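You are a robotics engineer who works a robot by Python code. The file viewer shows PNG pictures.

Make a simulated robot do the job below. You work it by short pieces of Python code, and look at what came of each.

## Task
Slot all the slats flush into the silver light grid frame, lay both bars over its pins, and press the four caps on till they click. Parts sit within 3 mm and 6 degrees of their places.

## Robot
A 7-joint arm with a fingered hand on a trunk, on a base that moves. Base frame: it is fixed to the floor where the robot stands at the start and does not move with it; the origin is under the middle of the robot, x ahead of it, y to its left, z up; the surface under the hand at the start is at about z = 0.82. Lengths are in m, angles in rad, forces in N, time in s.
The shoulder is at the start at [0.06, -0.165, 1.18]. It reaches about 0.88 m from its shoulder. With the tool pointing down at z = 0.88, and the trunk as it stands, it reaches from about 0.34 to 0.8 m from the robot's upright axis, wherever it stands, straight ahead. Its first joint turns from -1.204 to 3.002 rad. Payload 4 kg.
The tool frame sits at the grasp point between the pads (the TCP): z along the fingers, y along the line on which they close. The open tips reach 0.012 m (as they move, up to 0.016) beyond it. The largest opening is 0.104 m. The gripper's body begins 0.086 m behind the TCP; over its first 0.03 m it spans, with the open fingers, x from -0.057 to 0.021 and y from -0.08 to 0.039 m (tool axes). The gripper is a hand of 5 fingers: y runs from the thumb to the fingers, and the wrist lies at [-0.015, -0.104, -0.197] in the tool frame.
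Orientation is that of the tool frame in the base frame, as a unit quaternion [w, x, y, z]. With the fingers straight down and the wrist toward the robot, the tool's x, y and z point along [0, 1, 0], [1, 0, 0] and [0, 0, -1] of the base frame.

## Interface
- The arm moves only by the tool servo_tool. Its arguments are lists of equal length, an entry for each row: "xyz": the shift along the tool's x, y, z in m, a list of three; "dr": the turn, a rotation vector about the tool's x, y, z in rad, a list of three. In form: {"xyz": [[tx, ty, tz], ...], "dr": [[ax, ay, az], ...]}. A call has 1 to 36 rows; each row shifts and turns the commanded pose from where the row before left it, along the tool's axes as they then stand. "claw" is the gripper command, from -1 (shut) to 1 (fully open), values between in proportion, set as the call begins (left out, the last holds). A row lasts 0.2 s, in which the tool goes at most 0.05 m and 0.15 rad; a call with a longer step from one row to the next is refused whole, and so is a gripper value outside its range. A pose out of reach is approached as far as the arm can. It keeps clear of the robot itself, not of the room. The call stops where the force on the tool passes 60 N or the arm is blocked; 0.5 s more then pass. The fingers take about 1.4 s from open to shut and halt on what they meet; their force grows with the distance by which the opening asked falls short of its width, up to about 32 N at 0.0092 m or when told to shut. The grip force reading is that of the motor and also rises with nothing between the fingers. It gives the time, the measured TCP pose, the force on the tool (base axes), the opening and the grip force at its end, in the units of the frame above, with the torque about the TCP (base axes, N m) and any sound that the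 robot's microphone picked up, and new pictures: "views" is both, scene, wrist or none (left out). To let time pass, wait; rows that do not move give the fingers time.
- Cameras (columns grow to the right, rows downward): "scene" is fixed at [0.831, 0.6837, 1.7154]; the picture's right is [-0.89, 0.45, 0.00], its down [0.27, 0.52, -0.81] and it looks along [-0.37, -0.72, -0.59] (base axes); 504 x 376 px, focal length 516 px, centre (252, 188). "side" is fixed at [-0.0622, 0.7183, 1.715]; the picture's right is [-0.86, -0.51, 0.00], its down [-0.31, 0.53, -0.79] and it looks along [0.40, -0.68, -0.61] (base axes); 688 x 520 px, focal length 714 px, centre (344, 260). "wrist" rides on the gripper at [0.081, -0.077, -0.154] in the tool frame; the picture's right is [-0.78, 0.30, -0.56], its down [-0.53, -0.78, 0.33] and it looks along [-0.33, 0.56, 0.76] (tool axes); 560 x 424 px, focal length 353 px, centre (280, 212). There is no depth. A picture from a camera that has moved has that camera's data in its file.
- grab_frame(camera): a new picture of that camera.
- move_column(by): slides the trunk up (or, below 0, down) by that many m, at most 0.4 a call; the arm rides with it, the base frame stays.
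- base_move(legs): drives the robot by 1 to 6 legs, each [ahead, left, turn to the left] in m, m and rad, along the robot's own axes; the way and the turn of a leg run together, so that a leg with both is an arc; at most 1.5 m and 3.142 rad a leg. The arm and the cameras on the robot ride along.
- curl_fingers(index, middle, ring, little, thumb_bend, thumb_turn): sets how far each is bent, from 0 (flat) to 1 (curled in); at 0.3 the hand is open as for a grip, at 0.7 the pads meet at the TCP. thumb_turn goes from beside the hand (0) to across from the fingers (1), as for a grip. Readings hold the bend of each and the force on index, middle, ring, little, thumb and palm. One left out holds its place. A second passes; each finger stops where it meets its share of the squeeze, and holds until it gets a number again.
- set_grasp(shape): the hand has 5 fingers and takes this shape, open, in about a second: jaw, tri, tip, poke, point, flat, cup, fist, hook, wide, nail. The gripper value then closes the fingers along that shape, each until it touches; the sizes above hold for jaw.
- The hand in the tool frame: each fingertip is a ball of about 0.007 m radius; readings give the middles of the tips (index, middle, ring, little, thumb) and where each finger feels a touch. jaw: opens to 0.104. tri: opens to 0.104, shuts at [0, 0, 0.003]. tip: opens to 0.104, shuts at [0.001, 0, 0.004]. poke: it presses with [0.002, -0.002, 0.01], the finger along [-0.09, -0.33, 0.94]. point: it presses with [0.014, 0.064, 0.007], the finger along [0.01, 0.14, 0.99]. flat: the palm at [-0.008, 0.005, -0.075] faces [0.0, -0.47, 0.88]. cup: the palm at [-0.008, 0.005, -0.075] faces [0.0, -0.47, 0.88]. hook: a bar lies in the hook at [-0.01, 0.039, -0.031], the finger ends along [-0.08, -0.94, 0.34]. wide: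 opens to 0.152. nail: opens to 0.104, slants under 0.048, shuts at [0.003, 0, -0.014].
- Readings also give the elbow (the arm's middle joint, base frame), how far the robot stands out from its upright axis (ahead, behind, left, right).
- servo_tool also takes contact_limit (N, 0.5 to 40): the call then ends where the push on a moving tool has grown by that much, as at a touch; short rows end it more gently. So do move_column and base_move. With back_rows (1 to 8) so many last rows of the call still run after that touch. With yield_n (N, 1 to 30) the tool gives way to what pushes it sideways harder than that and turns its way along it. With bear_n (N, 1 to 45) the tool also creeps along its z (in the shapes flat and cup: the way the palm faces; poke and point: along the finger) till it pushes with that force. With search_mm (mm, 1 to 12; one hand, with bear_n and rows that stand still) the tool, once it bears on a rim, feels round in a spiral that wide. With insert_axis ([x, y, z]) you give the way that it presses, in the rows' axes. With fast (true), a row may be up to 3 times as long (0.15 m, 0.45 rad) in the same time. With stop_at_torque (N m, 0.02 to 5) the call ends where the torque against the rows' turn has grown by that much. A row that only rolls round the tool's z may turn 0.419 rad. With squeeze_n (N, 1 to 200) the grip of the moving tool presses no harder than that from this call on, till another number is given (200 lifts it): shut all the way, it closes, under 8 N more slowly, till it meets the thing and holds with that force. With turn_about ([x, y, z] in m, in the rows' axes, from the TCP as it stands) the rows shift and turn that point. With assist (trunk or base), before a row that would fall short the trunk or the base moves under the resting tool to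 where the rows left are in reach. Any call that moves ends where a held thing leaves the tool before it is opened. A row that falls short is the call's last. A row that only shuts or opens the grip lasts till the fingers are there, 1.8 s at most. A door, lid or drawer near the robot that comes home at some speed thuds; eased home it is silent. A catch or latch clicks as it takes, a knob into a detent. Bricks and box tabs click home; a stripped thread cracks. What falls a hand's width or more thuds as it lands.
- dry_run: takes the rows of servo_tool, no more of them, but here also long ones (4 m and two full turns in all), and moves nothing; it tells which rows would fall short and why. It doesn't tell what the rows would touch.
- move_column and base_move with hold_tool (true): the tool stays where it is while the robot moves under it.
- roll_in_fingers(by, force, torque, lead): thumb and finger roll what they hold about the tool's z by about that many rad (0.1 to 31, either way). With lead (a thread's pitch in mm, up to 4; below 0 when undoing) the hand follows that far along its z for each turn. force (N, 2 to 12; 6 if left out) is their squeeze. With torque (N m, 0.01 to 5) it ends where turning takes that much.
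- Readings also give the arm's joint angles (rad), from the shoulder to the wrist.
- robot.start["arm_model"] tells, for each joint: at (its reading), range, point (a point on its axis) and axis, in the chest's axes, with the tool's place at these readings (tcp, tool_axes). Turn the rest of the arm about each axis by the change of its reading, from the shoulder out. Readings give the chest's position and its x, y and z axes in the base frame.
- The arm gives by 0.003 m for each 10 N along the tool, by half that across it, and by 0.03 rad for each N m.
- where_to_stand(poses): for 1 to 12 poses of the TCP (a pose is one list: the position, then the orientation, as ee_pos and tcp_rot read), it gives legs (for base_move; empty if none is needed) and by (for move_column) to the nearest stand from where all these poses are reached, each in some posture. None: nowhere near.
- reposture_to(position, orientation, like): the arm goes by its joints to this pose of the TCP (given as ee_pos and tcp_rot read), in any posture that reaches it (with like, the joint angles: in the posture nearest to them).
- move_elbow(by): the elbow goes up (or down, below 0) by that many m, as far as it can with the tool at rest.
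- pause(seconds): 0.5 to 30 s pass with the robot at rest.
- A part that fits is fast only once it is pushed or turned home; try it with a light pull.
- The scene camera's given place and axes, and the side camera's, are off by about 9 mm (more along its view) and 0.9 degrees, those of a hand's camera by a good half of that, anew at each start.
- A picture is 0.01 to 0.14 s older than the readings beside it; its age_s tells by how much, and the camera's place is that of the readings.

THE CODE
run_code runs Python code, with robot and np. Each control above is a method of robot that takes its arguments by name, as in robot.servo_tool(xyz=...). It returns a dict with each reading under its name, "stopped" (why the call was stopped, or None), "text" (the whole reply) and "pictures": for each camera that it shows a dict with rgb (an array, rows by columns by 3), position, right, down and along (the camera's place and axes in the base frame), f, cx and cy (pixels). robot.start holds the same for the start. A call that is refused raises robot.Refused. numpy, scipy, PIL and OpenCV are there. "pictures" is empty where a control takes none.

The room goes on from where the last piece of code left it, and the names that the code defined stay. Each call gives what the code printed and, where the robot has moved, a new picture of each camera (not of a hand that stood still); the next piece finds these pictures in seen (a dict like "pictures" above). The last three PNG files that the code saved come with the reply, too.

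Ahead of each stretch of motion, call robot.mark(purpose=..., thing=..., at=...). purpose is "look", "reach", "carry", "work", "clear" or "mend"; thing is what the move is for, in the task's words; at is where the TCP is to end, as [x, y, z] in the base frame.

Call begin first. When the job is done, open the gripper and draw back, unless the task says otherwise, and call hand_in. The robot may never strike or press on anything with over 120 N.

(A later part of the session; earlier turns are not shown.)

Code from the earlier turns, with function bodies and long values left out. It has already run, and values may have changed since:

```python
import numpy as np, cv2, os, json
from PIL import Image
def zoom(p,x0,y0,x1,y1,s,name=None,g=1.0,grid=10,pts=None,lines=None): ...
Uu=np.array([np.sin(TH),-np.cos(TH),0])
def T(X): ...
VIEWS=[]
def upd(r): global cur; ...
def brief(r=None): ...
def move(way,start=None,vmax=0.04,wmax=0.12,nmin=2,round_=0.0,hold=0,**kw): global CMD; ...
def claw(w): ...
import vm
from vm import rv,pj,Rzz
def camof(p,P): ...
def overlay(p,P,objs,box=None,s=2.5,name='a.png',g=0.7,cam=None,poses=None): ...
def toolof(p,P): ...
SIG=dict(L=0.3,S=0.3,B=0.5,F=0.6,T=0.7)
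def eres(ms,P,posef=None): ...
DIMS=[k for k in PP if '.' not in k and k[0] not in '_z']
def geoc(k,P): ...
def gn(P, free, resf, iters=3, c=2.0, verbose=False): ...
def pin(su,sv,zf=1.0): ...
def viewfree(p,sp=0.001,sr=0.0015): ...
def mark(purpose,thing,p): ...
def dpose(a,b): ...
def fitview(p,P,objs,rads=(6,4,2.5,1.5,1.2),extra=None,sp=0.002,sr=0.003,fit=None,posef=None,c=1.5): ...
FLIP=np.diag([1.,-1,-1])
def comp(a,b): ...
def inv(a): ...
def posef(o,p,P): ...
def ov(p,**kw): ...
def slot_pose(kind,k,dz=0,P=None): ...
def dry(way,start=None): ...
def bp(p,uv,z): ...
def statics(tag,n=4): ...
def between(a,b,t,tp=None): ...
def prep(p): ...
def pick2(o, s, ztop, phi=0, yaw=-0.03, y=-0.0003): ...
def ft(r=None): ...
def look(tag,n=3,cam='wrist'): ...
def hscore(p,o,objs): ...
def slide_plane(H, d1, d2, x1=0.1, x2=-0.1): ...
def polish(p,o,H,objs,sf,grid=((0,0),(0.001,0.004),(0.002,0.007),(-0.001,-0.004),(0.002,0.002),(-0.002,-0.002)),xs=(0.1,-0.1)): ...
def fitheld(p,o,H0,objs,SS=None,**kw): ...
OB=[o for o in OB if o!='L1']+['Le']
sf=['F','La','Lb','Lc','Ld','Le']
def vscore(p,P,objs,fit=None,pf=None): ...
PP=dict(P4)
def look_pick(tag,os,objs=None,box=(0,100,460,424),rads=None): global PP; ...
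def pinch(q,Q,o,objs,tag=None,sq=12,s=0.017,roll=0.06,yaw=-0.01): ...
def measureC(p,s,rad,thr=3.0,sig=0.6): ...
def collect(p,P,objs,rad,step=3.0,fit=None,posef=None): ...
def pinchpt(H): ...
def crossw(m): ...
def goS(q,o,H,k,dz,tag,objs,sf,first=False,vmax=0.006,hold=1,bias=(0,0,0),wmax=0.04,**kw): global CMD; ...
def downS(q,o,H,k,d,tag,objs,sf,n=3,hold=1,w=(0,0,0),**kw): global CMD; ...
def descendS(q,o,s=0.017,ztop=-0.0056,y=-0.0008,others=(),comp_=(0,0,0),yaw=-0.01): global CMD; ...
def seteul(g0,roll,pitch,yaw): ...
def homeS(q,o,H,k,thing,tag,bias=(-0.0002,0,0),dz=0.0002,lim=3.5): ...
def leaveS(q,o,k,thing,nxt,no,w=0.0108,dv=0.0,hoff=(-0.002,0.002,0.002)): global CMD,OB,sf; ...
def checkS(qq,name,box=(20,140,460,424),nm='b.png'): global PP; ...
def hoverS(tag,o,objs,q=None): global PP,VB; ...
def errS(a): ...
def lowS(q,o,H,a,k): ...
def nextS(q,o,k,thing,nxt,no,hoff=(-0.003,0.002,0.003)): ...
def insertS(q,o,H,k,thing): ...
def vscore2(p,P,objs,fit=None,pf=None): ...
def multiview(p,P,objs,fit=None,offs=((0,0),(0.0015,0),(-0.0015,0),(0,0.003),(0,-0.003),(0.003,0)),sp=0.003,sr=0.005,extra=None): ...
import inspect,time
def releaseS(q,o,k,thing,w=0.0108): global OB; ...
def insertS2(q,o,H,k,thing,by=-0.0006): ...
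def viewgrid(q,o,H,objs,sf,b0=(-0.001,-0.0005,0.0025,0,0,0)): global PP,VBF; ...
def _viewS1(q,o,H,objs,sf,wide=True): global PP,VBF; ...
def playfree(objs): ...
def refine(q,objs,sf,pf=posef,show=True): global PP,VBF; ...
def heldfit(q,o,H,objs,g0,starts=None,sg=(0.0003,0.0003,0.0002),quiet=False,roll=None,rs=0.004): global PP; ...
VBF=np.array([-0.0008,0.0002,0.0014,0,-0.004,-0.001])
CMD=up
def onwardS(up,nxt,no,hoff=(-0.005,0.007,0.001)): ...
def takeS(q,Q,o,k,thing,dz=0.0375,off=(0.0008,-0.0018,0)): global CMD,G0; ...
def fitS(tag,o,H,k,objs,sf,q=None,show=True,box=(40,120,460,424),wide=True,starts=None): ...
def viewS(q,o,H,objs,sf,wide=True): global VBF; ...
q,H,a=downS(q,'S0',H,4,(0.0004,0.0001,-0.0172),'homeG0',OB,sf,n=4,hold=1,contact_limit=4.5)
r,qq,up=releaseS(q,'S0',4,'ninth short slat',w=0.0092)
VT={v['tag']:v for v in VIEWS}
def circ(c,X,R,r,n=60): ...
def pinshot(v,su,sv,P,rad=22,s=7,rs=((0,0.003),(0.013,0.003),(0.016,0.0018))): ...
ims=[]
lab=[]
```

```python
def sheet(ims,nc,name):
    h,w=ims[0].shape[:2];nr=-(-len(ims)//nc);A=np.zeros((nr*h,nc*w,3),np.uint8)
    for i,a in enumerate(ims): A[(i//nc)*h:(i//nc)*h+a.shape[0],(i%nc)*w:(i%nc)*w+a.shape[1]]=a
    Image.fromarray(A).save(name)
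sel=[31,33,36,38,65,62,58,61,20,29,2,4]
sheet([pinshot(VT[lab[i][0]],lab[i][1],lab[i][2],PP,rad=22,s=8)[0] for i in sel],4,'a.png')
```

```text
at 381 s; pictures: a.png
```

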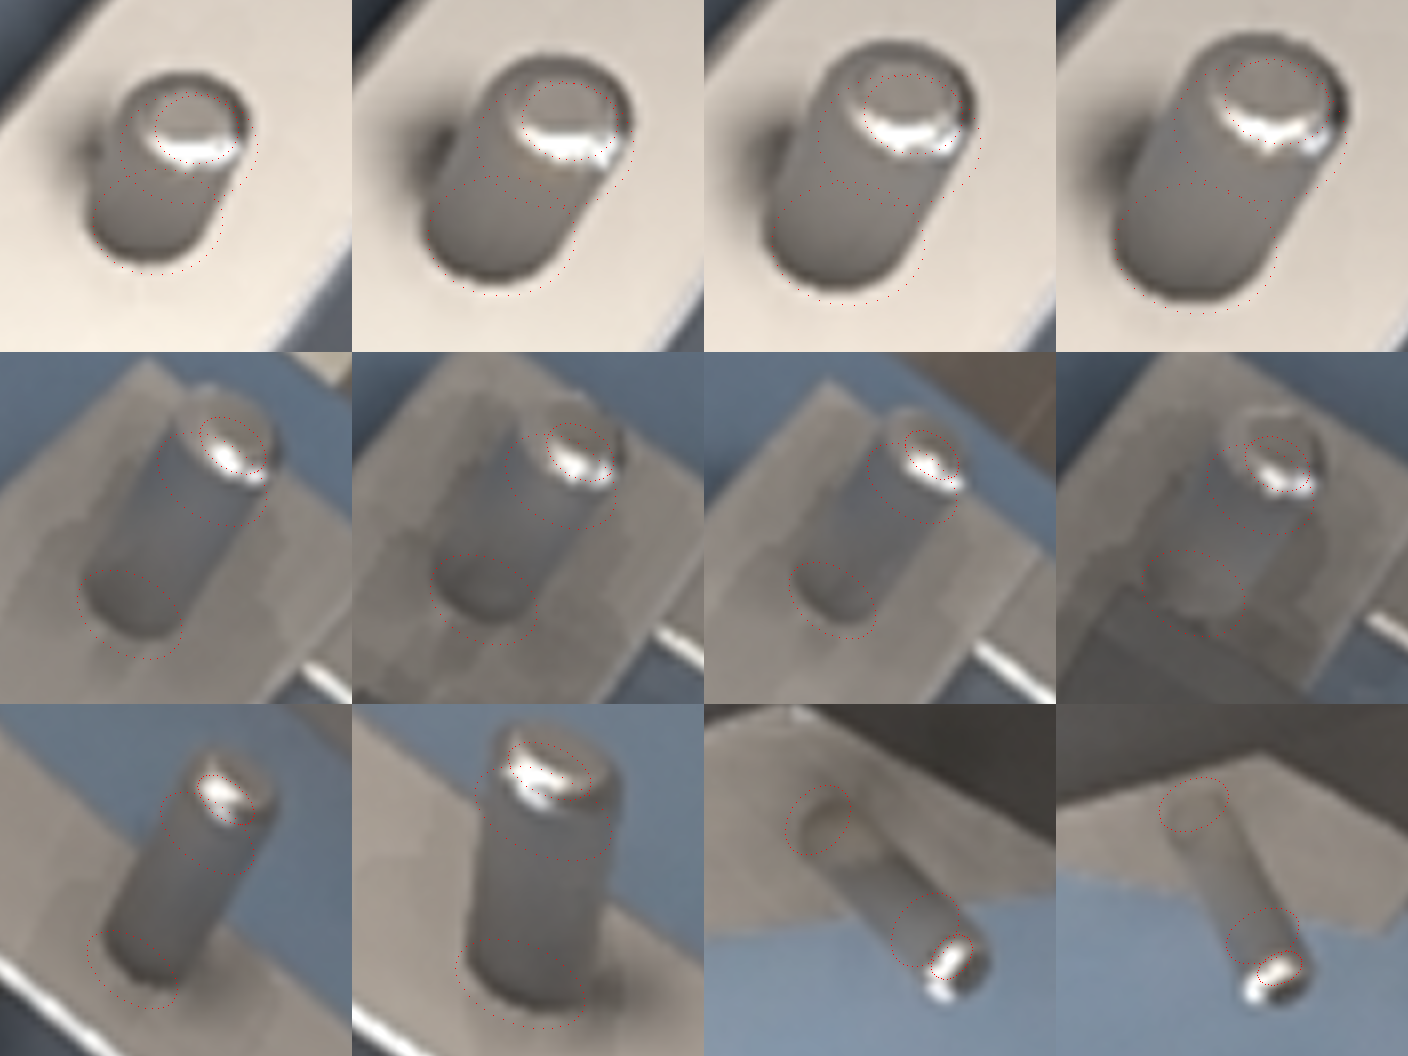

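```python
def bar_pose(sv,dz=0,P=None):
    P=P or PP;return comp(vm.opose('F',P),(np.array([0,sv*P['pv'],P['BH']+dz]),Rzz(np.pi)))
HB=(np.array([0,0,0.0]),FLIP)
def sh(p,d,dz=0): return (p[0]+[-d,0,dz],p[1])
print(dpose(toolof(qq,PP),CMD))
for d in (0,0.05,0.09,0.13):
    print('shift',d)
    for o in ('B1','B0'):
        pk=pick2(o,0,0,yaw=0)
        for sv in (1,-1):
            tg=comp(bar_pose(sv),inv(HB))
            way=[sh(pk,d,0.05),sh(pk,d),sh(pk,d,0.055),sh(between(pk,tg,0.5,0.7),d,0.055),sh(tg,d,0.04),sh(tg,d)]
            print(' ',o,sv,dry(way))
```

```text
(array([ 0.8 , -0.9 , -1.99]), array([-2.4,  4.3, -0.3]))
shift 0
  B1 1 would fall short: row 5, 6 (row 5: joint 7 at its end (1 is at the shoulder); short by 0.015 m and 0.105 rad; another posture of the arm reaches the last pose; with assist the robot looks for a place from which
  B1 -1 every row is in reach
  B0 1 would fall short: row 5, 6 (row 5: joint 7 at its end (1 is at the shoulder); short by 0.018 m and 0.105 rad; another posture of the arm reaches the last pose; with assist the robot looks for a place from which
  B0 -1 every row is in reach
shift 0.05
  B1 1 would fall short: row 5, 6 (row 5: joint 7 at its end (1 is at the shoulder); short by 0.004 m and 0.017 rad; another posture of the arm reaches the last pose; with assist the robot looks for a place from which
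  B1 -1 every row is in reach
  B0 1 would fall short: row 6 (row 6: joint 7 at its end (1 is at the shoulder); short by 0.022 m and 0.017 rad; another posture of the arm reaches the last pose; with assist the robot looks for a place from which th
  B0 -1 every row is in reach
shift 0.09
  B1 1 every row is in reach
  B1 -1 every row is in reach
  B0 1 every row is in reach
  B0 -1 every row is in reach
shift 0.13
  B1 1 every row is in reach
  B1 -1 every row is in reach
  B0 1 every row is in reach
  B0 -1 every row is in reach
at 381 s; pictures: scene, wrist, side
```

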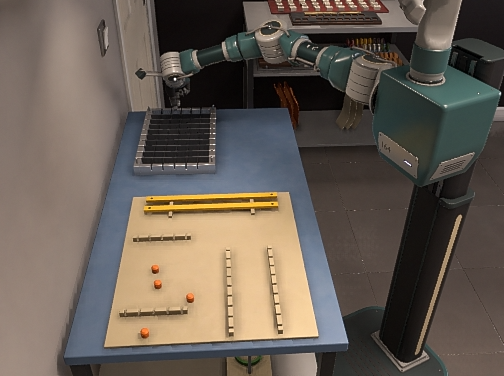

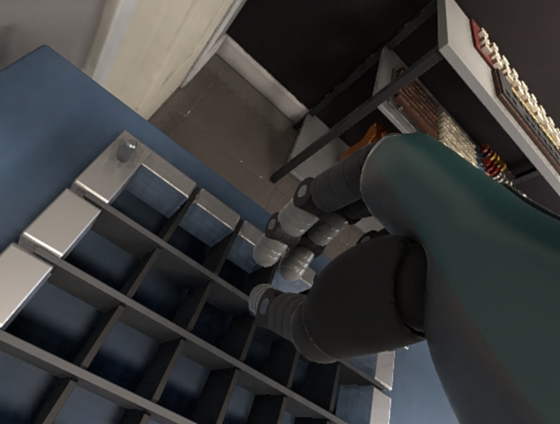

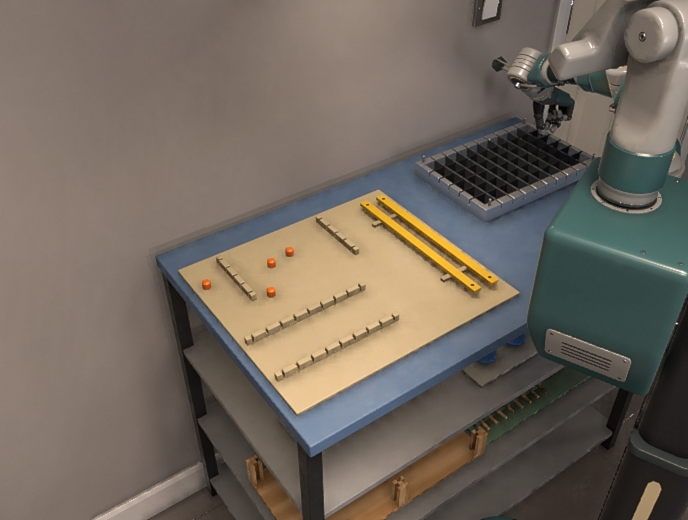

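```python
def tw(p,w): return (p[0],rv(w)@p[1])
for d,sv,o in ((0,-1,'B1'),(0.09,-1,'B1'),(0.09,1,'B0'),(0.12,1,'B0'),(0.15,1,'B0')):
    pk=pick2(o,0,0,yaw=0);tg=comp(bar_pose(sv),inv(HB))
    for w in ((0,0,0.1),(0,0,-0.1),(0,0.08,0),(0,-0.08,0),(0.06,0,0),(-0.06,0,0)):
        way=[sh(pk,d,0.05),sh(between(pk,tg,0.5,0.7),d,0.055),sh(tg,d,0.04),sh(tw(tg,w),d,0.02),sh(tw(tg,w),d)]
        print(d,sv,w,dry(way)[:130])
```

```text
0 -1 (0, 0, 0.1) would fall short: row 4, 5 (row 4: joint 7 at its end (1 is at the shoulder); short by 0.017 m and 0.087 rad; another posture of t
0 -1 (0, 0, -0.1) every row is in reach
0 -1 (0, 0.08, 0) would fall short: row 4, 5 (row 4: joint 7 at its end (1 is at the shoulder); short by 0.014 m and 0.052 rad; another posture of t
0 -1 (0, -0.08, 0) every row is in reach
0 -1 (0.06, 0, 0) every row is in reach
0 -1 (-0.06, 0, 0) every row is in reach
0.09 -1 (0, 0, 0.1) every row is in reach
0.09 -1 (0, 0, -0.1) every row is in reach
0.09 -1 (0, 0.08, 0) every row is in reach
0.09 -1 (0, -0.08, 0) every row is in reach
0.09 -1 (0.06, 0, 0) every row is in reach
0.09 -1 (-0.06, 0, 0) every row is in reach
0.09 1 (0, 0, 0.1) would fall short: row 4, 5 (row 4: joint 7 at its end (1 is at the shoulder); short by 0.008 m and 0.035 rad; another posture of t
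0.09 1 (0, 0, -0.1) every row is in reach
0.09 1 (0, 0.08, 0) every row is in reach
0.09 1 (0, -0.08, 0) every row is in reach
0.09 1 (0.06, 0, 0) every row is in reach
0.09 1 (-0.06, 0, 0) every row is in reach
0.12 1 (0, 0, 0.1) every row is in reach
0.12 1 (0, 0, -0.1) every row is in reach
0.12 1 (0, 0.08, 0) every row is in reach
0.12 1 (0, -0.08, 0) every row is in reach
0.12 1 (0.06, 0, 0) every row is in reach
0.12 1 (-0.06, 0, 0) every row is in reach
0.15 1 (0, 0, 0.1) every row is in reach
0.15 1 (0, 0, -0.1) every row is in reach
0.15 1 (0, 0.08, 0) every row is in reach
0.15 1 (0, -0.08, 0) every row is in reach
0.15 1 (0.06, 0, 0) every row is in reach
0.15 1 (-0.06, 0, 0) every row is in reach
at 381 s; pictures: scene, wrist, side
```

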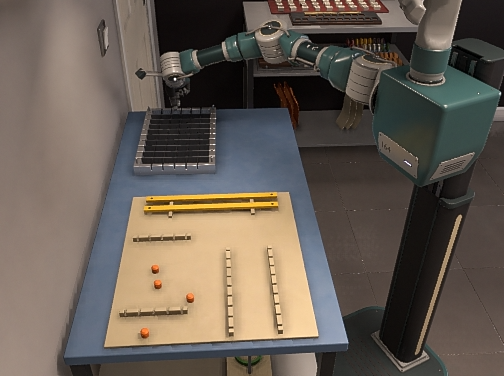

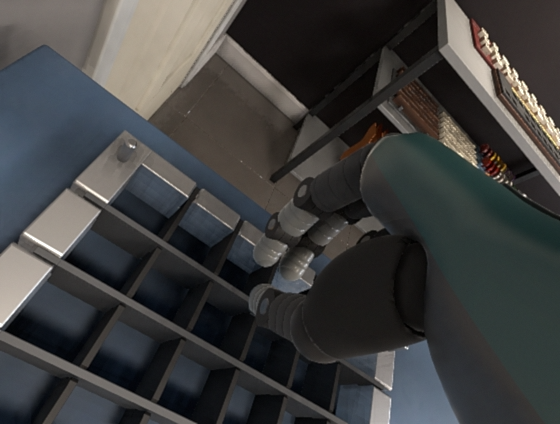

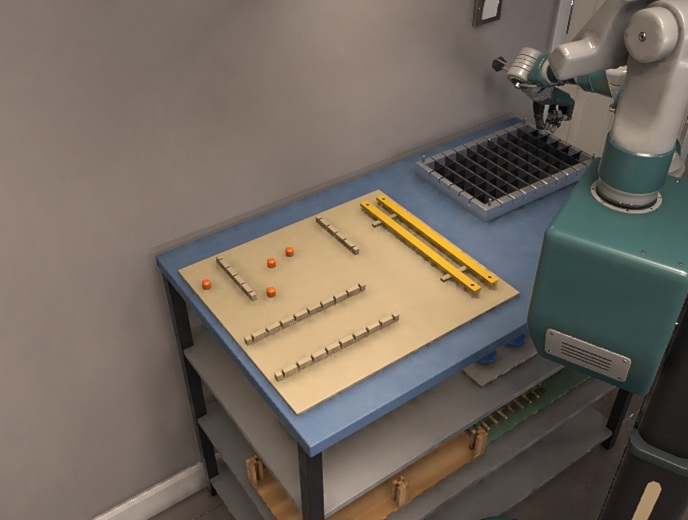

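```python
pk=pick2('B1',0,0,yaw=0);mark('reach','first bar',pk[0])
d=0.11*Uu;r=upd(robot.base_move(legs=[[float(d[0]),float(d[1]),0]],hold_tool=True));brief();print(r['text'][:900])
qb=look('afterbase2');q=qb
def viewF(q,objs=None,b0=None,wide=True,fit=None):
    global PP
    objs=objs or OB;tag=q['tag'];seated=[x for x in objs if x.startswith('Sf')];q['colour']=q.get('colour',[])+[x for x in seated if x not in q.get('colour',[])];res=[];fit=fit or sf+seated
    b0=np.r_[VBF[:3],0,-0.002,0] if b0 is None else np.array(b0)
    offs=[(0,0,0)]+[tuple(s*d*np.eye(3)[j]) for d in ((0.002,0.004) if wide else (0.002,)) for j in range(3) for s in (1,-1)]
    for d in offs:
        P2=dict(PP)
        for j in range(6): P2[f"{tag}.{j}"]=b0[j]+(d[j] if j<3 else 0)
        P2,sd,ms,r_=fitview(q,P2,objs,rads=(3,2.5,2,1.5,1.2),sp=0.004,sr=0.006,fit=fit,posef=posef)
        res.append((vscore(q,P2,objs,fit,posef),P2,np.median(np.abs(r_)),sd))
    b=max(res,key=lambda r:r[0]);PP=b[1];v=np.array([PP[f'{tag}.{j}'] for j in range(6)])
    print('  view scores',[round(r[0]) for r in res],np.round(v*1000,1),'med %.2f'%b[2],'vis-cmd',dpose(toolof(q,PP),CMD));return v
v=viewF(q);ov(q,objs=OB,box=(0,100,460,424),s=2.5,name='a.png')
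```

```text
t 384.0 uvz [0.6456 0.6461 0.8887] yaw -87.46 F [-0.1, -0.3, 0.1] Tq [0.0, 0.01, 0.0] w 0.0098 gf 0.1 stop None {}
time: 384.0
ee_pos: [0.3336, -0.8503, 0.8887]
tcp_rot: [0.04, 0.982, -0.183, -0.019]
force: [-0.1, -0.3, 0.1]
wrist_torque: [0.0, 0.01, 0.0]
grip_width: 0.0098
grip_force: 0.1
shape: tri
bend: [0.67, 0.67, 0.95, 0.96, 0.67, 1.0]
finger forces: [0.1, 0.0, 0.1, 0.0, 0.0, 0.1]
fingertips: [[0.0076, 0.0113, 0.0044], [-0.0091, 0.0119, 0.0032], [-0.0258, -0.0074, -0.0563], [-0.0361, -0.0078, -0.0617], [-0.0005, -0.0121, 0.003]]
joint angles: [1.737, 1.384, -2.091, 1.246, -2.14, 1.47, -1.222]
elbow: [0.0698, -0.6556, 1.1824]
trunk travel left (down, up): [-0.672, 0.238]
robot x, y, heading: [-0.0684, -0.1587, -0.004]
stands out: [0.487, 0.24, 0.24, 0.735]
chest position: [-0.0674, -0.1656, 1.1791]
chest axes: [[1.0, -0.0044, -0.0016], [0.0045, 1.0, 0.0049], [0.0015, -0.0049, 1.0]]
  view scores [2809, 1857, 1674, 2809, 2142, 2809, 2809, 1589, 1723, 2014, 2130, 2807, 2809] [-1.4 -0.6  1.1  1.8 -2.7 -0.4] med 0.39 vis-cmd (array([-0.39, -1.13, -0.72]), array([ 0.3,  1.1, -0.9]))
at 384 s; pictures: scene, wrist, side, a.png
```

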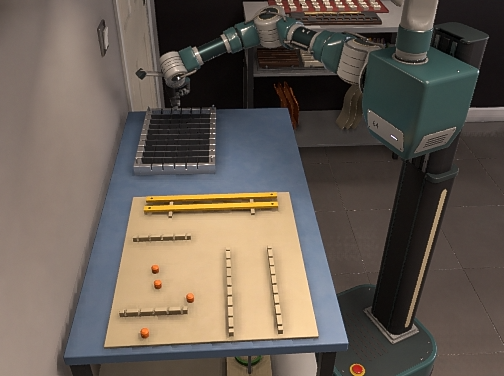

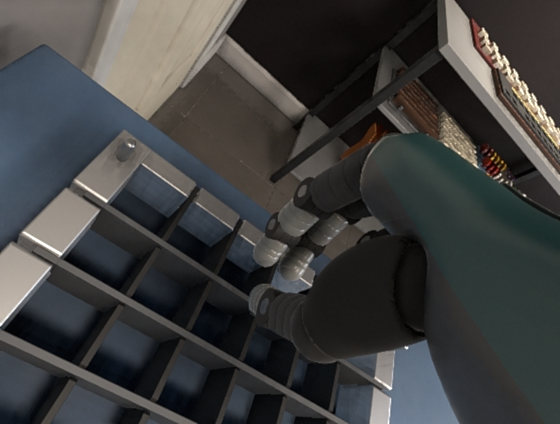

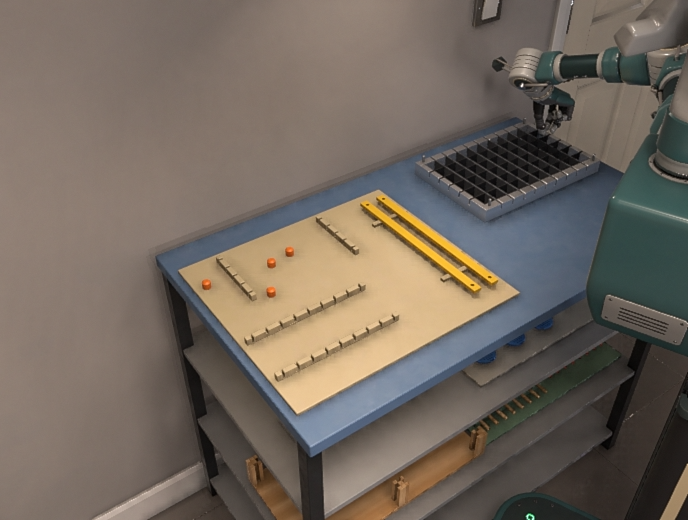

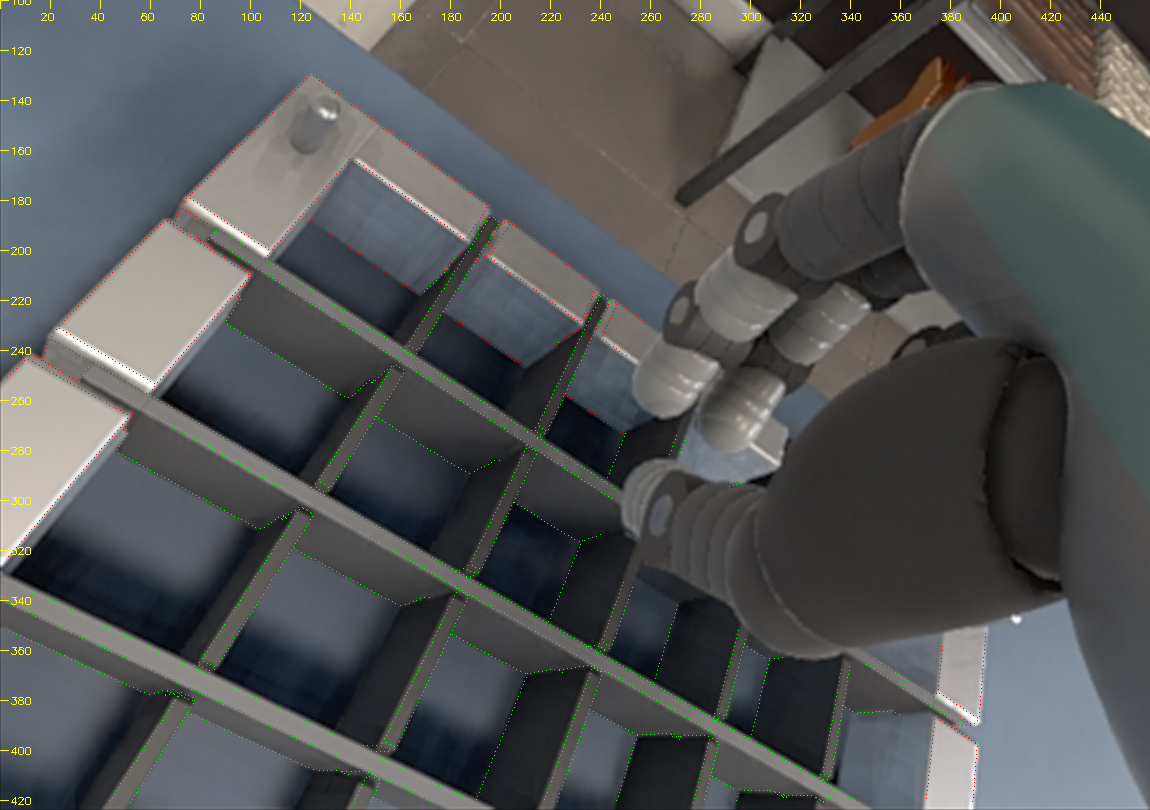

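```python
S_ref=statics('ref2',8)
now=toolof(q,PP);pk=pick2('B1',0,0,yaw=0)
vw=(np.array([0.176,0.583,0.892]),pk[1])
m1=between(now,vw,0.12,0.12);m1=(np.r_[m1[0][:2],0.905],m1[1]);m2=between(now,vw,0.85,0.9);m2=(np.r_[m2[0][:2],0.903],m2[1])
r=move([m1,m2,vw],start=now,round_=1.5,hold=1,claw=claw(0.027));print(r['joint angles'])
q=look('wayB1');qw=q;Image.fromarray(zoom(q,0,60,460,424,2.8,None,0.9)).save('a.png')
```

```text
t 387.9 uvz [0.175  0.5825 0.8901] yaw -89.58 F [-0.8, -0.2, 1.0] Tq [-0.02, -0.01, 0.0] w 0.0283 gf 0.2 stop None {}
[1.684, 0.607, -2.011, 1.522, -1.639, 1.82, -0.284]
at 388 s; pictures: scene, wrist, side, a.png
```

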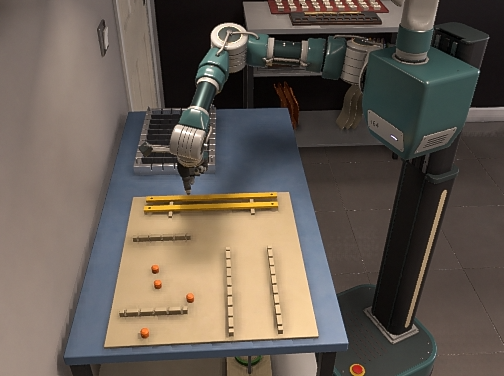

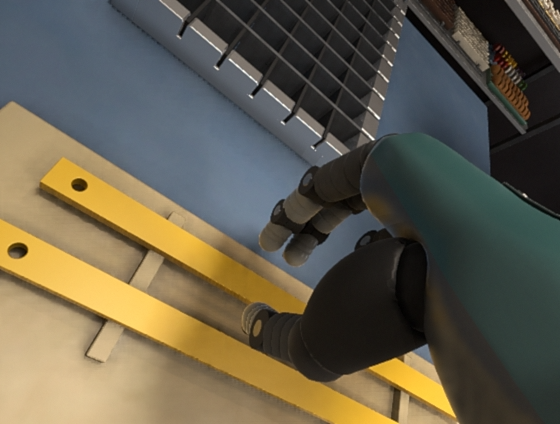

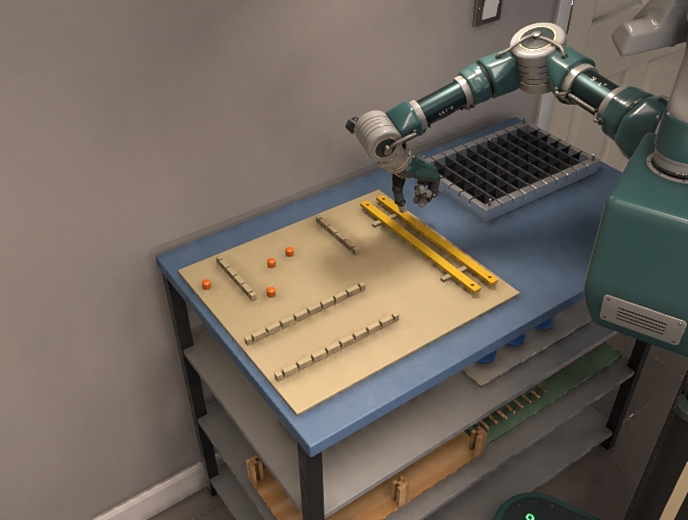

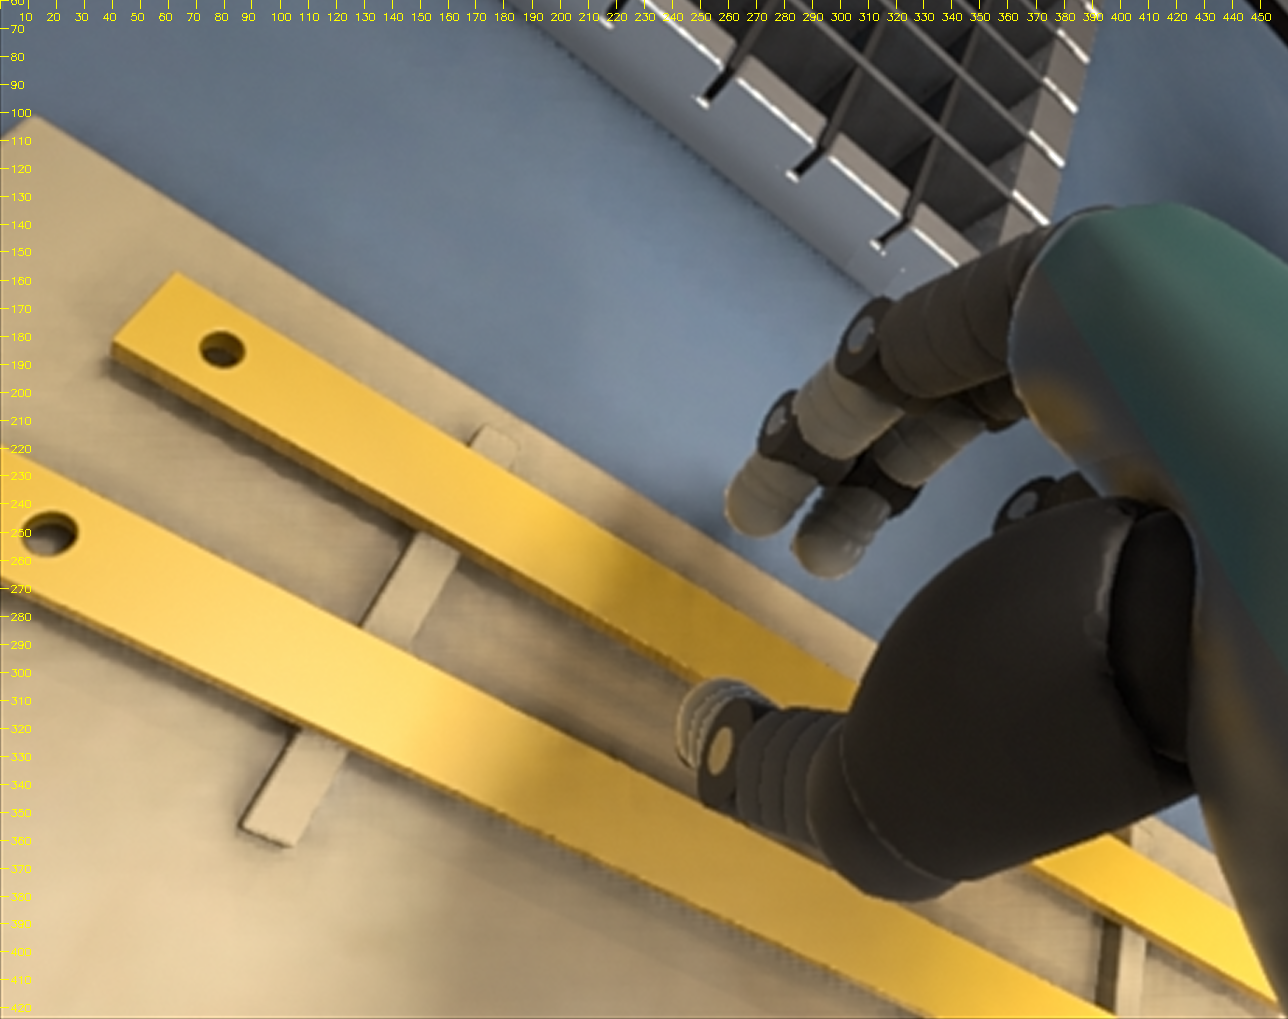

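```python
print(type(vm),[k for k in dir(vm) if not k.startswith('__')])
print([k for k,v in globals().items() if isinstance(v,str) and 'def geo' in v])
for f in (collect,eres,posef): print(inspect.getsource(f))
g=vm.geo('B',PP);print({k:(np.shape(v)) for k,v in g.items()});print(g)
```

```text
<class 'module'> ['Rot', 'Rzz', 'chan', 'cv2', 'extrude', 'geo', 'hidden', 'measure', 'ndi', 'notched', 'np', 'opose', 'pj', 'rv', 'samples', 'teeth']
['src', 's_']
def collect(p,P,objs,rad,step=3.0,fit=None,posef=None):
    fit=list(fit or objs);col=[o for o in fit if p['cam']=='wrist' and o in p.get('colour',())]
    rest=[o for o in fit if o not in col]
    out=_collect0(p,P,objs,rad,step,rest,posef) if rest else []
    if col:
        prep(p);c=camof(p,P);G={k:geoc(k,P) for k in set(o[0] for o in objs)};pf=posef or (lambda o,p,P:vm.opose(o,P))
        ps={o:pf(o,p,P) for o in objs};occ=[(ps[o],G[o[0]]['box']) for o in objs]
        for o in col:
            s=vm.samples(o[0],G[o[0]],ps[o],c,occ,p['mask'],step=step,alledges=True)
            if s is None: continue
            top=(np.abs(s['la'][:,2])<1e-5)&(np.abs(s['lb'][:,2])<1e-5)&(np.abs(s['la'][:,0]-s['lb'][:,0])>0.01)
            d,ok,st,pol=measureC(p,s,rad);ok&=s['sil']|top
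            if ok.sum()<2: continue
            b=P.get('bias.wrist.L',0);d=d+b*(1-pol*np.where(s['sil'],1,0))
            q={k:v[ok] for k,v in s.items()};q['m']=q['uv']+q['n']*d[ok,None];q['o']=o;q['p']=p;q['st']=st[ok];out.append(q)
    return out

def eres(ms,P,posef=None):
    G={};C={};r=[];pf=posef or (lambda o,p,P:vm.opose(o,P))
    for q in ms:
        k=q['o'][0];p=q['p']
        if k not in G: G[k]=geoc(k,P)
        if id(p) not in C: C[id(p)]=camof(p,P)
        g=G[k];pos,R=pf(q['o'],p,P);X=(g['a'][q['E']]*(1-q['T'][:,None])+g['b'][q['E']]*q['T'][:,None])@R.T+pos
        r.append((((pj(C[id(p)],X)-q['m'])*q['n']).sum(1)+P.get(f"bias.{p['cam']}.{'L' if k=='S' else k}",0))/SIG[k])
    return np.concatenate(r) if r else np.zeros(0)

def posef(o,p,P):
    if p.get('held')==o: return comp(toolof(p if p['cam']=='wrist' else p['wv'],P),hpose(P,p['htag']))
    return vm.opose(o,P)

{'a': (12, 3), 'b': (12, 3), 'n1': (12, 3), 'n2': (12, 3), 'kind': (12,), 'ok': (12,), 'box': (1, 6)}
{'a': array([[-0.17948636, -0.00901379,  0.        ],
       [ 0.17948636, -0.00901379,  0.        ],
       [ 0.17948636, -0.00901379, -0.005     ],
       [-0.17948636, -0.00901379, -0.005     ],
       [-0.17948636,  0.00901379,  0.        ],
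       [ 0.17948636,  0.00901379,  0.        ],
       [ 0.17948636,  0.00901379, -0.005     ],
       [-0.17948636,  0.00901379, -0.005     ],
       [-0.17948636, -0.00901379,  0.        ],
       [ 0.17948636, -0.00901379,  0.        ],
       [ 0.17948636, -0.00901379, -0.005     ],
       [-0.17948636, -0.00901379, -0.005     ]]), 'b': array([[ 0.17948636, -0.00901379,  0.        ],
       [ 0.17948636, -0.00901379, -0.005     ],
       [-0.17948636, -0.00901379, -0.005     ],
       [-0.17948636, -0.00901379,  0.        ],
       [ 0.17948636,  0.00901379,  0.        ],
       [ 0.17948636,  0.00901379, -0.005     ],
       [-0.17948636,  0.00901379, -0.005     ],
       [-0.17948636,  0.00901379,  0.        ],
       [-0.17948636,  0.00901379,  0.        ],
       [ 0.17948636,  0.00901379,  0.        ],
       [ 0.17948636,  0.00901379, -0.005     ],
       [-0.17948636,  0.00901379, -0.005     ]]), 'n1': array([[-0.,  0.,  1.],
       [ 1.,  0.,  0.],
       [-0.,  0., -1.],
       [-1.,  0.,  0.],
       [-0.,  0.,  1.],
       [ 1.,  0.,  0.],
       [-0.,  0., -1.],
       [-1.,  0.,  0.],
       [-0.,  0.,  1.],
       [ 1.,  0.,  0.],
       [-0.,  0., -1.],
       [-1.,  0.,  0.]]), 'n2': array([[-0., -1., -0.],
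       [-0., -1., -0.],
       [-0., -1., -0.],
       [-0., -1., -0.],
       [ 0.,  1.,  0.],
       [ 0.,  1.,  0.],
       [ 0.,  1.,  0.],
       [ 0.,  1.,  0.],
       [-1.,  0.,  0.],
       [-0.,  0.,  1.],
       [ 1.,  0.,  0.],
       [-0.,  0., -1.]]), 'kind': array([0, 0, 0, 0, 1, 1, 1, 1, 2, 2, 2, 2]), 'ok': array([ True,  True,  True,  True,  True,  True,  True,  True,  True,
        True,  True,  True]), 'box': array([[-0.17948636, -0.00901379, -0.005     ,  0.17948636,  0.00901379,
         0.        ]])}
at 388 s; pictures: none, as the robot has not moved
```

```python
if not hasattr(vm,'_geo0'): vm._geo0=vm.geo
def _geoK(kind,P):
    if kind=='K':
        L,w,hb=P['KL']/2,P['KW']/2,P['KH'];g=vm.extrude([(-L,0),(L,0),(L,-hb),(-L,-hb)],-w,w);g['box']=np.array([(-L,-w,-hb,L,w,0)]);return g
    return vm._geo0(kind,P)
vm.geo=_geoK
DIMS=list(DIMS)+[k for k in('KL','KW','KH') if k not in DIMS];SIG['K']=0.6
PP.update(KL=0.1,KW=0.008,KH=0.012,hr=0.0036)
v=viewF(q,objs=OB,b0=(0,-0.002,0,0,-0.002,0),fit=['F','B0','B1','T'])
for uv in ((87,353),(105,361),(173,211),(185,218),(400,390),(408,395),(399,420),(407,420)): print(uv,np.round(bp(q,uv,0.841),4))
ov(q,objs=OB,box=(0,0,460,424),s=2.8,name='a.png')
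```

```text
view scores [4180, 4180, 4177, 4180, 4180, 4180, 4178, 1445, 4067, 4177, 3818, 4180, 3932] [ 0.2 -0.3 -0.2 -0.5 -2.9 -0.4] med 0.24 vis-cmd (array([-0.53, -0.3 , -0.53]), array([-1.9, -2. , -0.7]))
(87, 353) [0.1162 0.6375 0.841 ]
(105, 361) [0.1161 0.6284 0.841 ]
(173, 211) [0.2028 0.638  0.841 ]
(185, 218) [0.2031 0.6297 0.841 ]
(400, 390) [0.1765 0.4232 0.841 ]
(408, 395) [0.1762 0.4137 0.841 ]
(399, 420) [0.1562 0.4211 0.841 ]
(407, 420) [0.159  0.4124 0.841 ]
at 388 s; pictures: a.png
```

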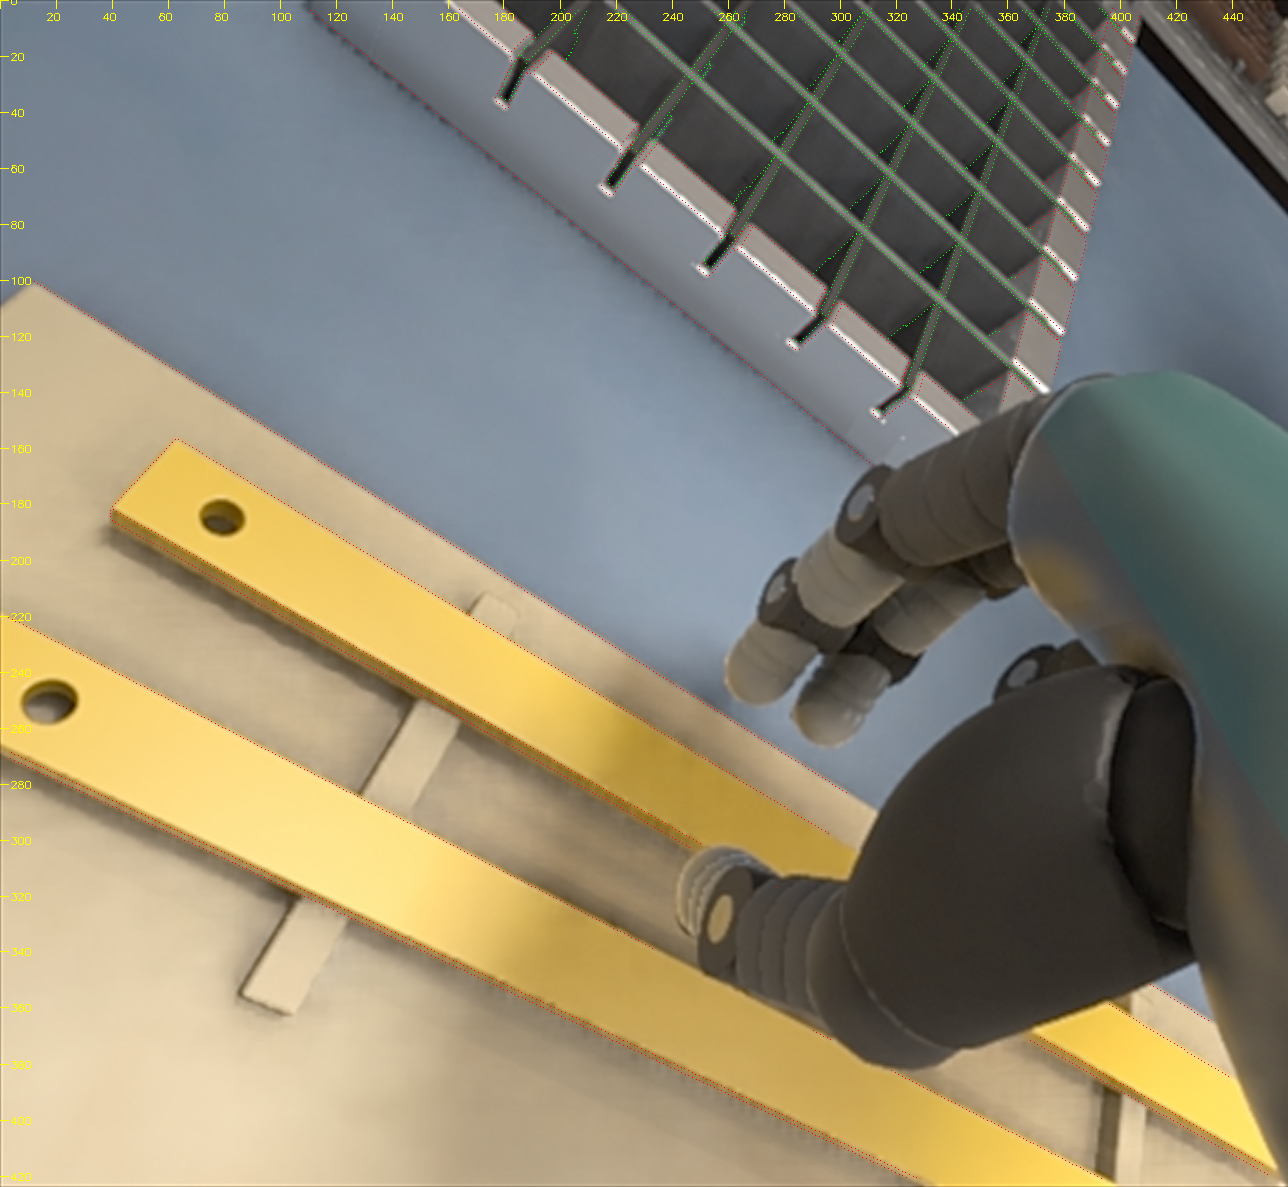

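```python
PP.update({'K0.u':0.1596,'K0.v':0.6334,'K0.z':0.8405,'K0.a':0.006,'K1.u':0.161,'K1.v':0.4172,'K1.z':0.8405,'K1.a':0.006,'KL':0.087,'KW':0.0088,'KH':0.011})
if not globals().get('_collect1'): _collect1=collect
def collect(p,P,objs,rad,step=3.0,fit=None,posef=None):
    fit=list(fit or objs);bars=[o for o in fit if o[0] in 'BK' and p['cam']=='wrist'];rest=[o for o in fit if o not in bars]
    out=_collect1(p,P,objs,rad,step,rest,posef) if rest else []
    if bars:
        prep(p);c=camof(p,P);G={k:geoc(k,P) for k in set(o[0] for o in objs)};pf=posef or (lambda o,p,P:vm.opose(o,P))
        ps={o:pf(o,p,P) for o in objs};occ=[(ps[o],G[o[0]]['box']) for o in objs]
        for o in bars:
            s=vm.samples(o[0],G[o[0]],ps[o],c,occ,p['mask'],step=step,alledges=True)
            if s is None: continue
            top=(np.abs(s['la'][:,2])<1e-5)&(np.abs(s['lb'][:,2])<1e-5)
            if o[0]=='B':
                d,ok,st=vm.measure(p['ch']['B'],s,rad,4.0);ok&=top|s['sil'];st=np.minimum(st,30)
            else:
                d,ok,st,pol=measureC(p,s,rad);ok&=top
            if ok.sum()<2: continue
            q={k:v[ok] for k,v in s.items()};q['m']=q['uv']+q['n']*d[ok,None];q['o']=o;q['p']=p;q['st']=st[ok];out.append(q)
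    return out
def holemeas(p,P,o,sgn,rad=2.0,pf=None):
    prep(p);c=camof(p,P);po=(pf or (lambda o,p,P:vm.opose(o,P)))(o,p,P);th=np.linspace(0,2*np.pi,28,endpoint=False);e=np.c_[np.cos(th),np.sin(th),0*th]
    X=po[0]+(np.array([sgn*P['pu'],0,0])+e*P['hr'])@po[1].T;uv=pj(c,X);tg=pj(c,X+1e-5*(np.c_[-e[:,1],e[:,0],0*th]@po[1].T))-uv;tg/=np.linalg.norm(tg,axis=1)[:,None];n=np.c_[-tg[:,1],tg[:,0]]
    n*=np.sign(((uv.mean(0)-uv)*n).sum(1))[:,None];d,ok,st=vm.measure(p['ch']['B'],dict(uv=uv,n=n,tg=tg),rad,4.0);ok&=(uv[:,0]>3)&(uv[:,1]>3)
    m=uv+n*d[:,None]
    def res(P):
        po=(pf or (lambda o,p,P:vm.opose(o,P)))(o,p,P);X=po[0]+(np.array([sgn*P['pu']+P.get('hx',0),0,0])+e*P['hr'])@po[1].T
        return (((pj(camof(p,P),X)-m)*n).sum(1)[ok]+0.08)/0.5
    return res
OBK=OB+['K0','K1'];PP['hx']=0.0
fr=viewfree(q,0.003,0.005)
for o in('B0','B1'):
    for k,s_0 in(('u',0.001),('v',0.0015),('a',0.003)): fr[f'{o}.{k}']=(PP[f'{o}.{k}'],s_0)
for o in('K0','K1'):
    for k,s_0 in(('u',0.003),('v',0.003),('a',0.02)): fr[f'{o}.{k}']=(PP[f'{o}.{k}'],s_0)
fr.update({'BH':(0.005,0.002),'BW':(0.018,0.0003),'zb':(PP['zb'],0.0007),'hr':(0.0036,0.001),'hx':(0,0.001),'KL':(0.087,0.004),'KW':(0.0088,0.001)})
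P2=dict(PP);seated=[x for x in OB if x.startswith('Sf')]
for rad in (3,2.5,2,1.5,1.3):
    P2['K0.z']=P2['K1.z']=P2['zb']-P2['BH']
    ms=collect(q,P2,OBK,rad,fit=['F','B0','B1','T','K0','K1']+sf[1:]+seated);hs=[holemeas(q,P2,o,1,rad) for o in('B0','B1')]
    P2,sd,r_=gn(P2,fr,lambda P:(lambda a:(a,len(a)))(np.r_[eres(ms,P)*0.5,np.concatenate([h(P) for h in hs])*0.5]),1,c=1.5)
for k in fr: print(k,round(P2[k]*1000,2),'d',round((P2[k]-PP[k])*1000,2),'+-',round(sd[k]*1000,2))
overlay(q,P2,OBK,box=(0,140,240,370),s=5,name='a.png');overlay(q,P2,OBK,box=(340,330,470,424),s=7,name='b.png')
```

```text
wayB1.0 0.45 d 0.23 +- 0.13
wayB1.1 0.32 d 0.59 +- 0.33
wayB1.2 1.06 d 1.24 +- 0.25
wayB1.3 0.07 d 0.58 +- 0.81
wayB1.4 1.15 d 4.06 +- 0.57
wayB1.5 -2.38 d -2.01 +- 0.69
B0.u 142.34 d -0.4 +- 0.19
B0.v 523.61 d 0.77 +- 0.32
B0.a 1575.99 d -1.85 +- 0.74
B1.u 184.71 d -0.47 +- 0.3
B1.v 521.86 d 0.73 +- 0.25
B1.a 1576.09 d -0.96 +- 0.7
K0.u 158.7 d -0.9 +- 0.25
K0.v 633.34 d -0.06 +- 0.19
K0.a 4.8 d -1.2 +- 3.29
K1.u 160.17 d -0.83 +- 0.79
K1.v 416.26 d -0.94 +- 0.45
K1.a 8.31 d 2.31 +- 15.82
BH 5.64 d 0.64 +- 0.22
BW 18.02 d -0.01 +- 0.08
zb 846.03 d -0.06 +- 0.65
hr 3.58 d -0.02 +- 0.06
hx 0.06 d 0.06 +- 0.2
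KL 87.6 d 0.6 +- 0.46
KW 9.26 d 0.46 +- 0.15
at 388 s; pictures: a.png, b.png
```

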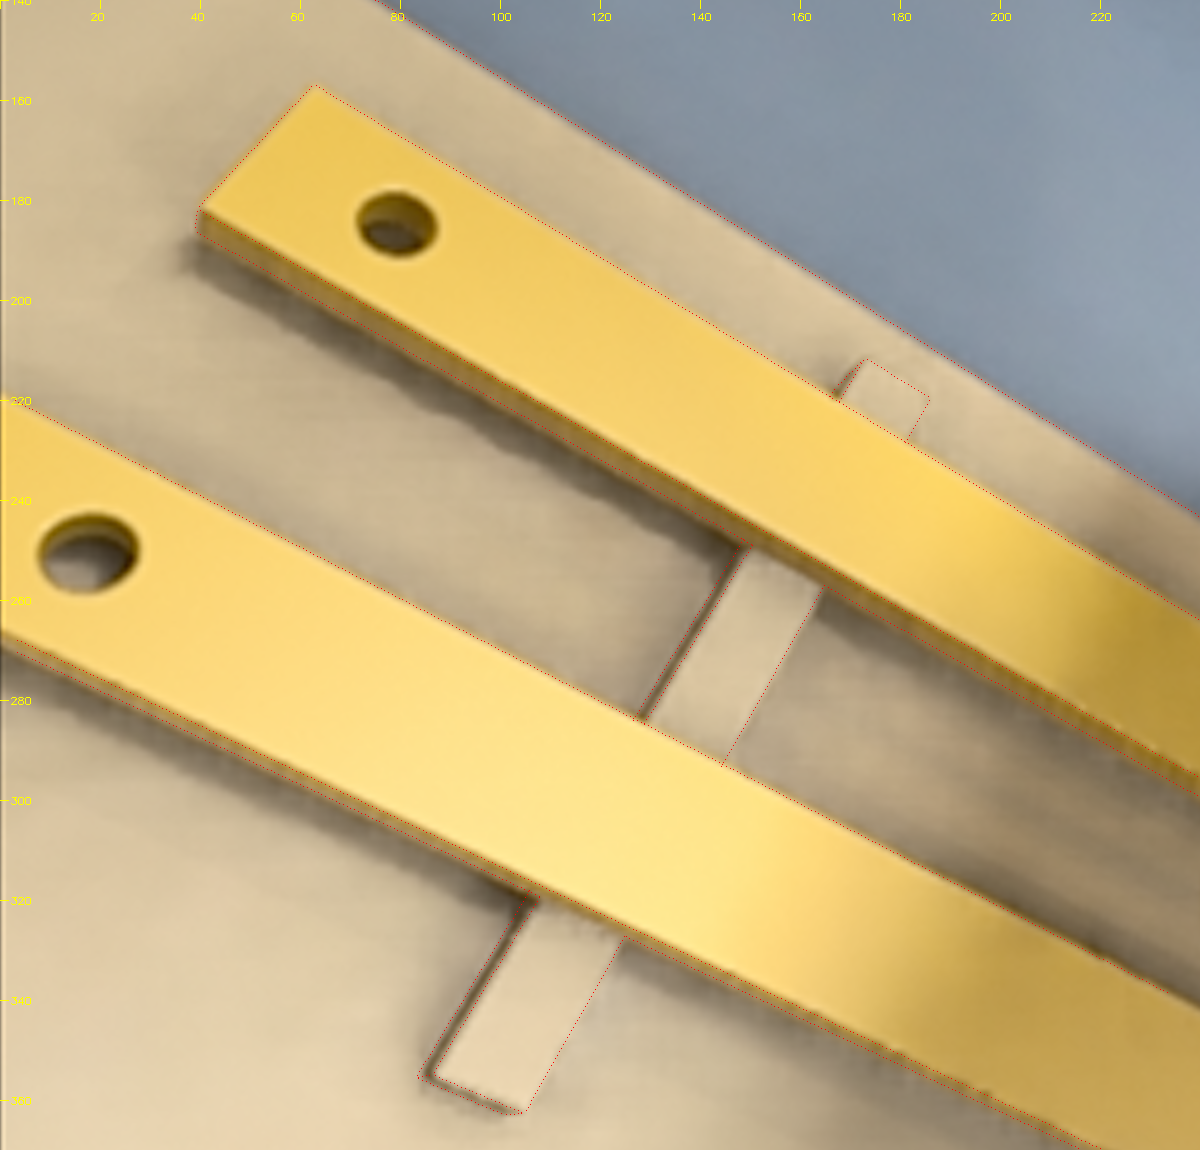

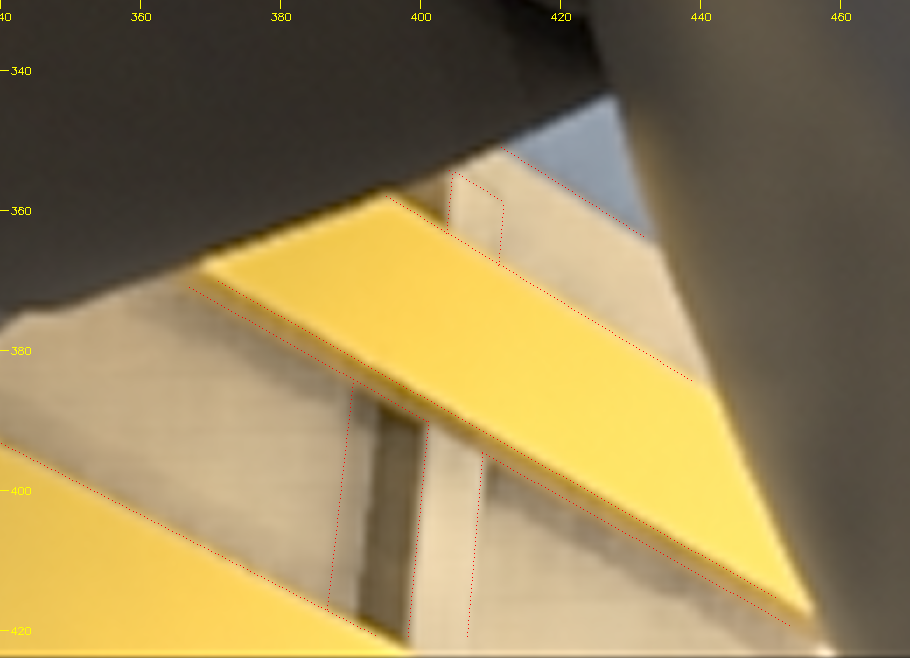

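```python
PP=P2
print([v['tag'] for v in VIEWS if v.get('cam')=='wrist' and T(np.array(v['reading']['ee_pos']))[0]<0.25])
vs=[v for v in VIEWS if v['tag'] in('hovS8','hovS7','hovS6','hovS5','hovS4')]
for v in vs[:1]+vs[2:3]:
    overlay(v,PP,['B0','B1','K0','K1','T','F'],box=(140,0,460,170),s=4,name='a.png' if v is vs[0] else 'b.png')
overlay(S_ref['side'],PP,['B0','B1','K0','K1','T'],box=(350,185,520,305),s=8,name='c.png')
```

```text
['start', 'afterbase', 'way1', 'hovL0', 'atL0', 'gripL0', 'liftL0', 'under2', 'pinch2', 'hovL4', 'dipL4', 'inL4', 'gripL4', 'hovL3', 'inL3', 'gripL3', 'hovL2', 'inL2', 'gripL2', 'hovL1', 'inL1', 'gripL1', 'hovS8', 'inS8', 'gripS8', 'hovS7', 'inS7', 'gripS7', 'hovS6', 'inS6', 'gripS6', 'upS6', 'hovS5', 'inS5', 'gripS5', 'upS5', 'hovS4', 'inS4', 'gripS4', 'upS4', 'hovS3', 'inS3', 'gripS3', 'upS3', 'hovS2', 'inS2', 'gripS2', 'upS2', 'hovS1', 'inS1', 'inS1b', 'inS1c', 'gripS1', 'upS1', 'hovS0', 'inS0', 'gripS0', 'upS0', 'wayB1']
at 388 s; pictures: a.png, b.png, c.png
```

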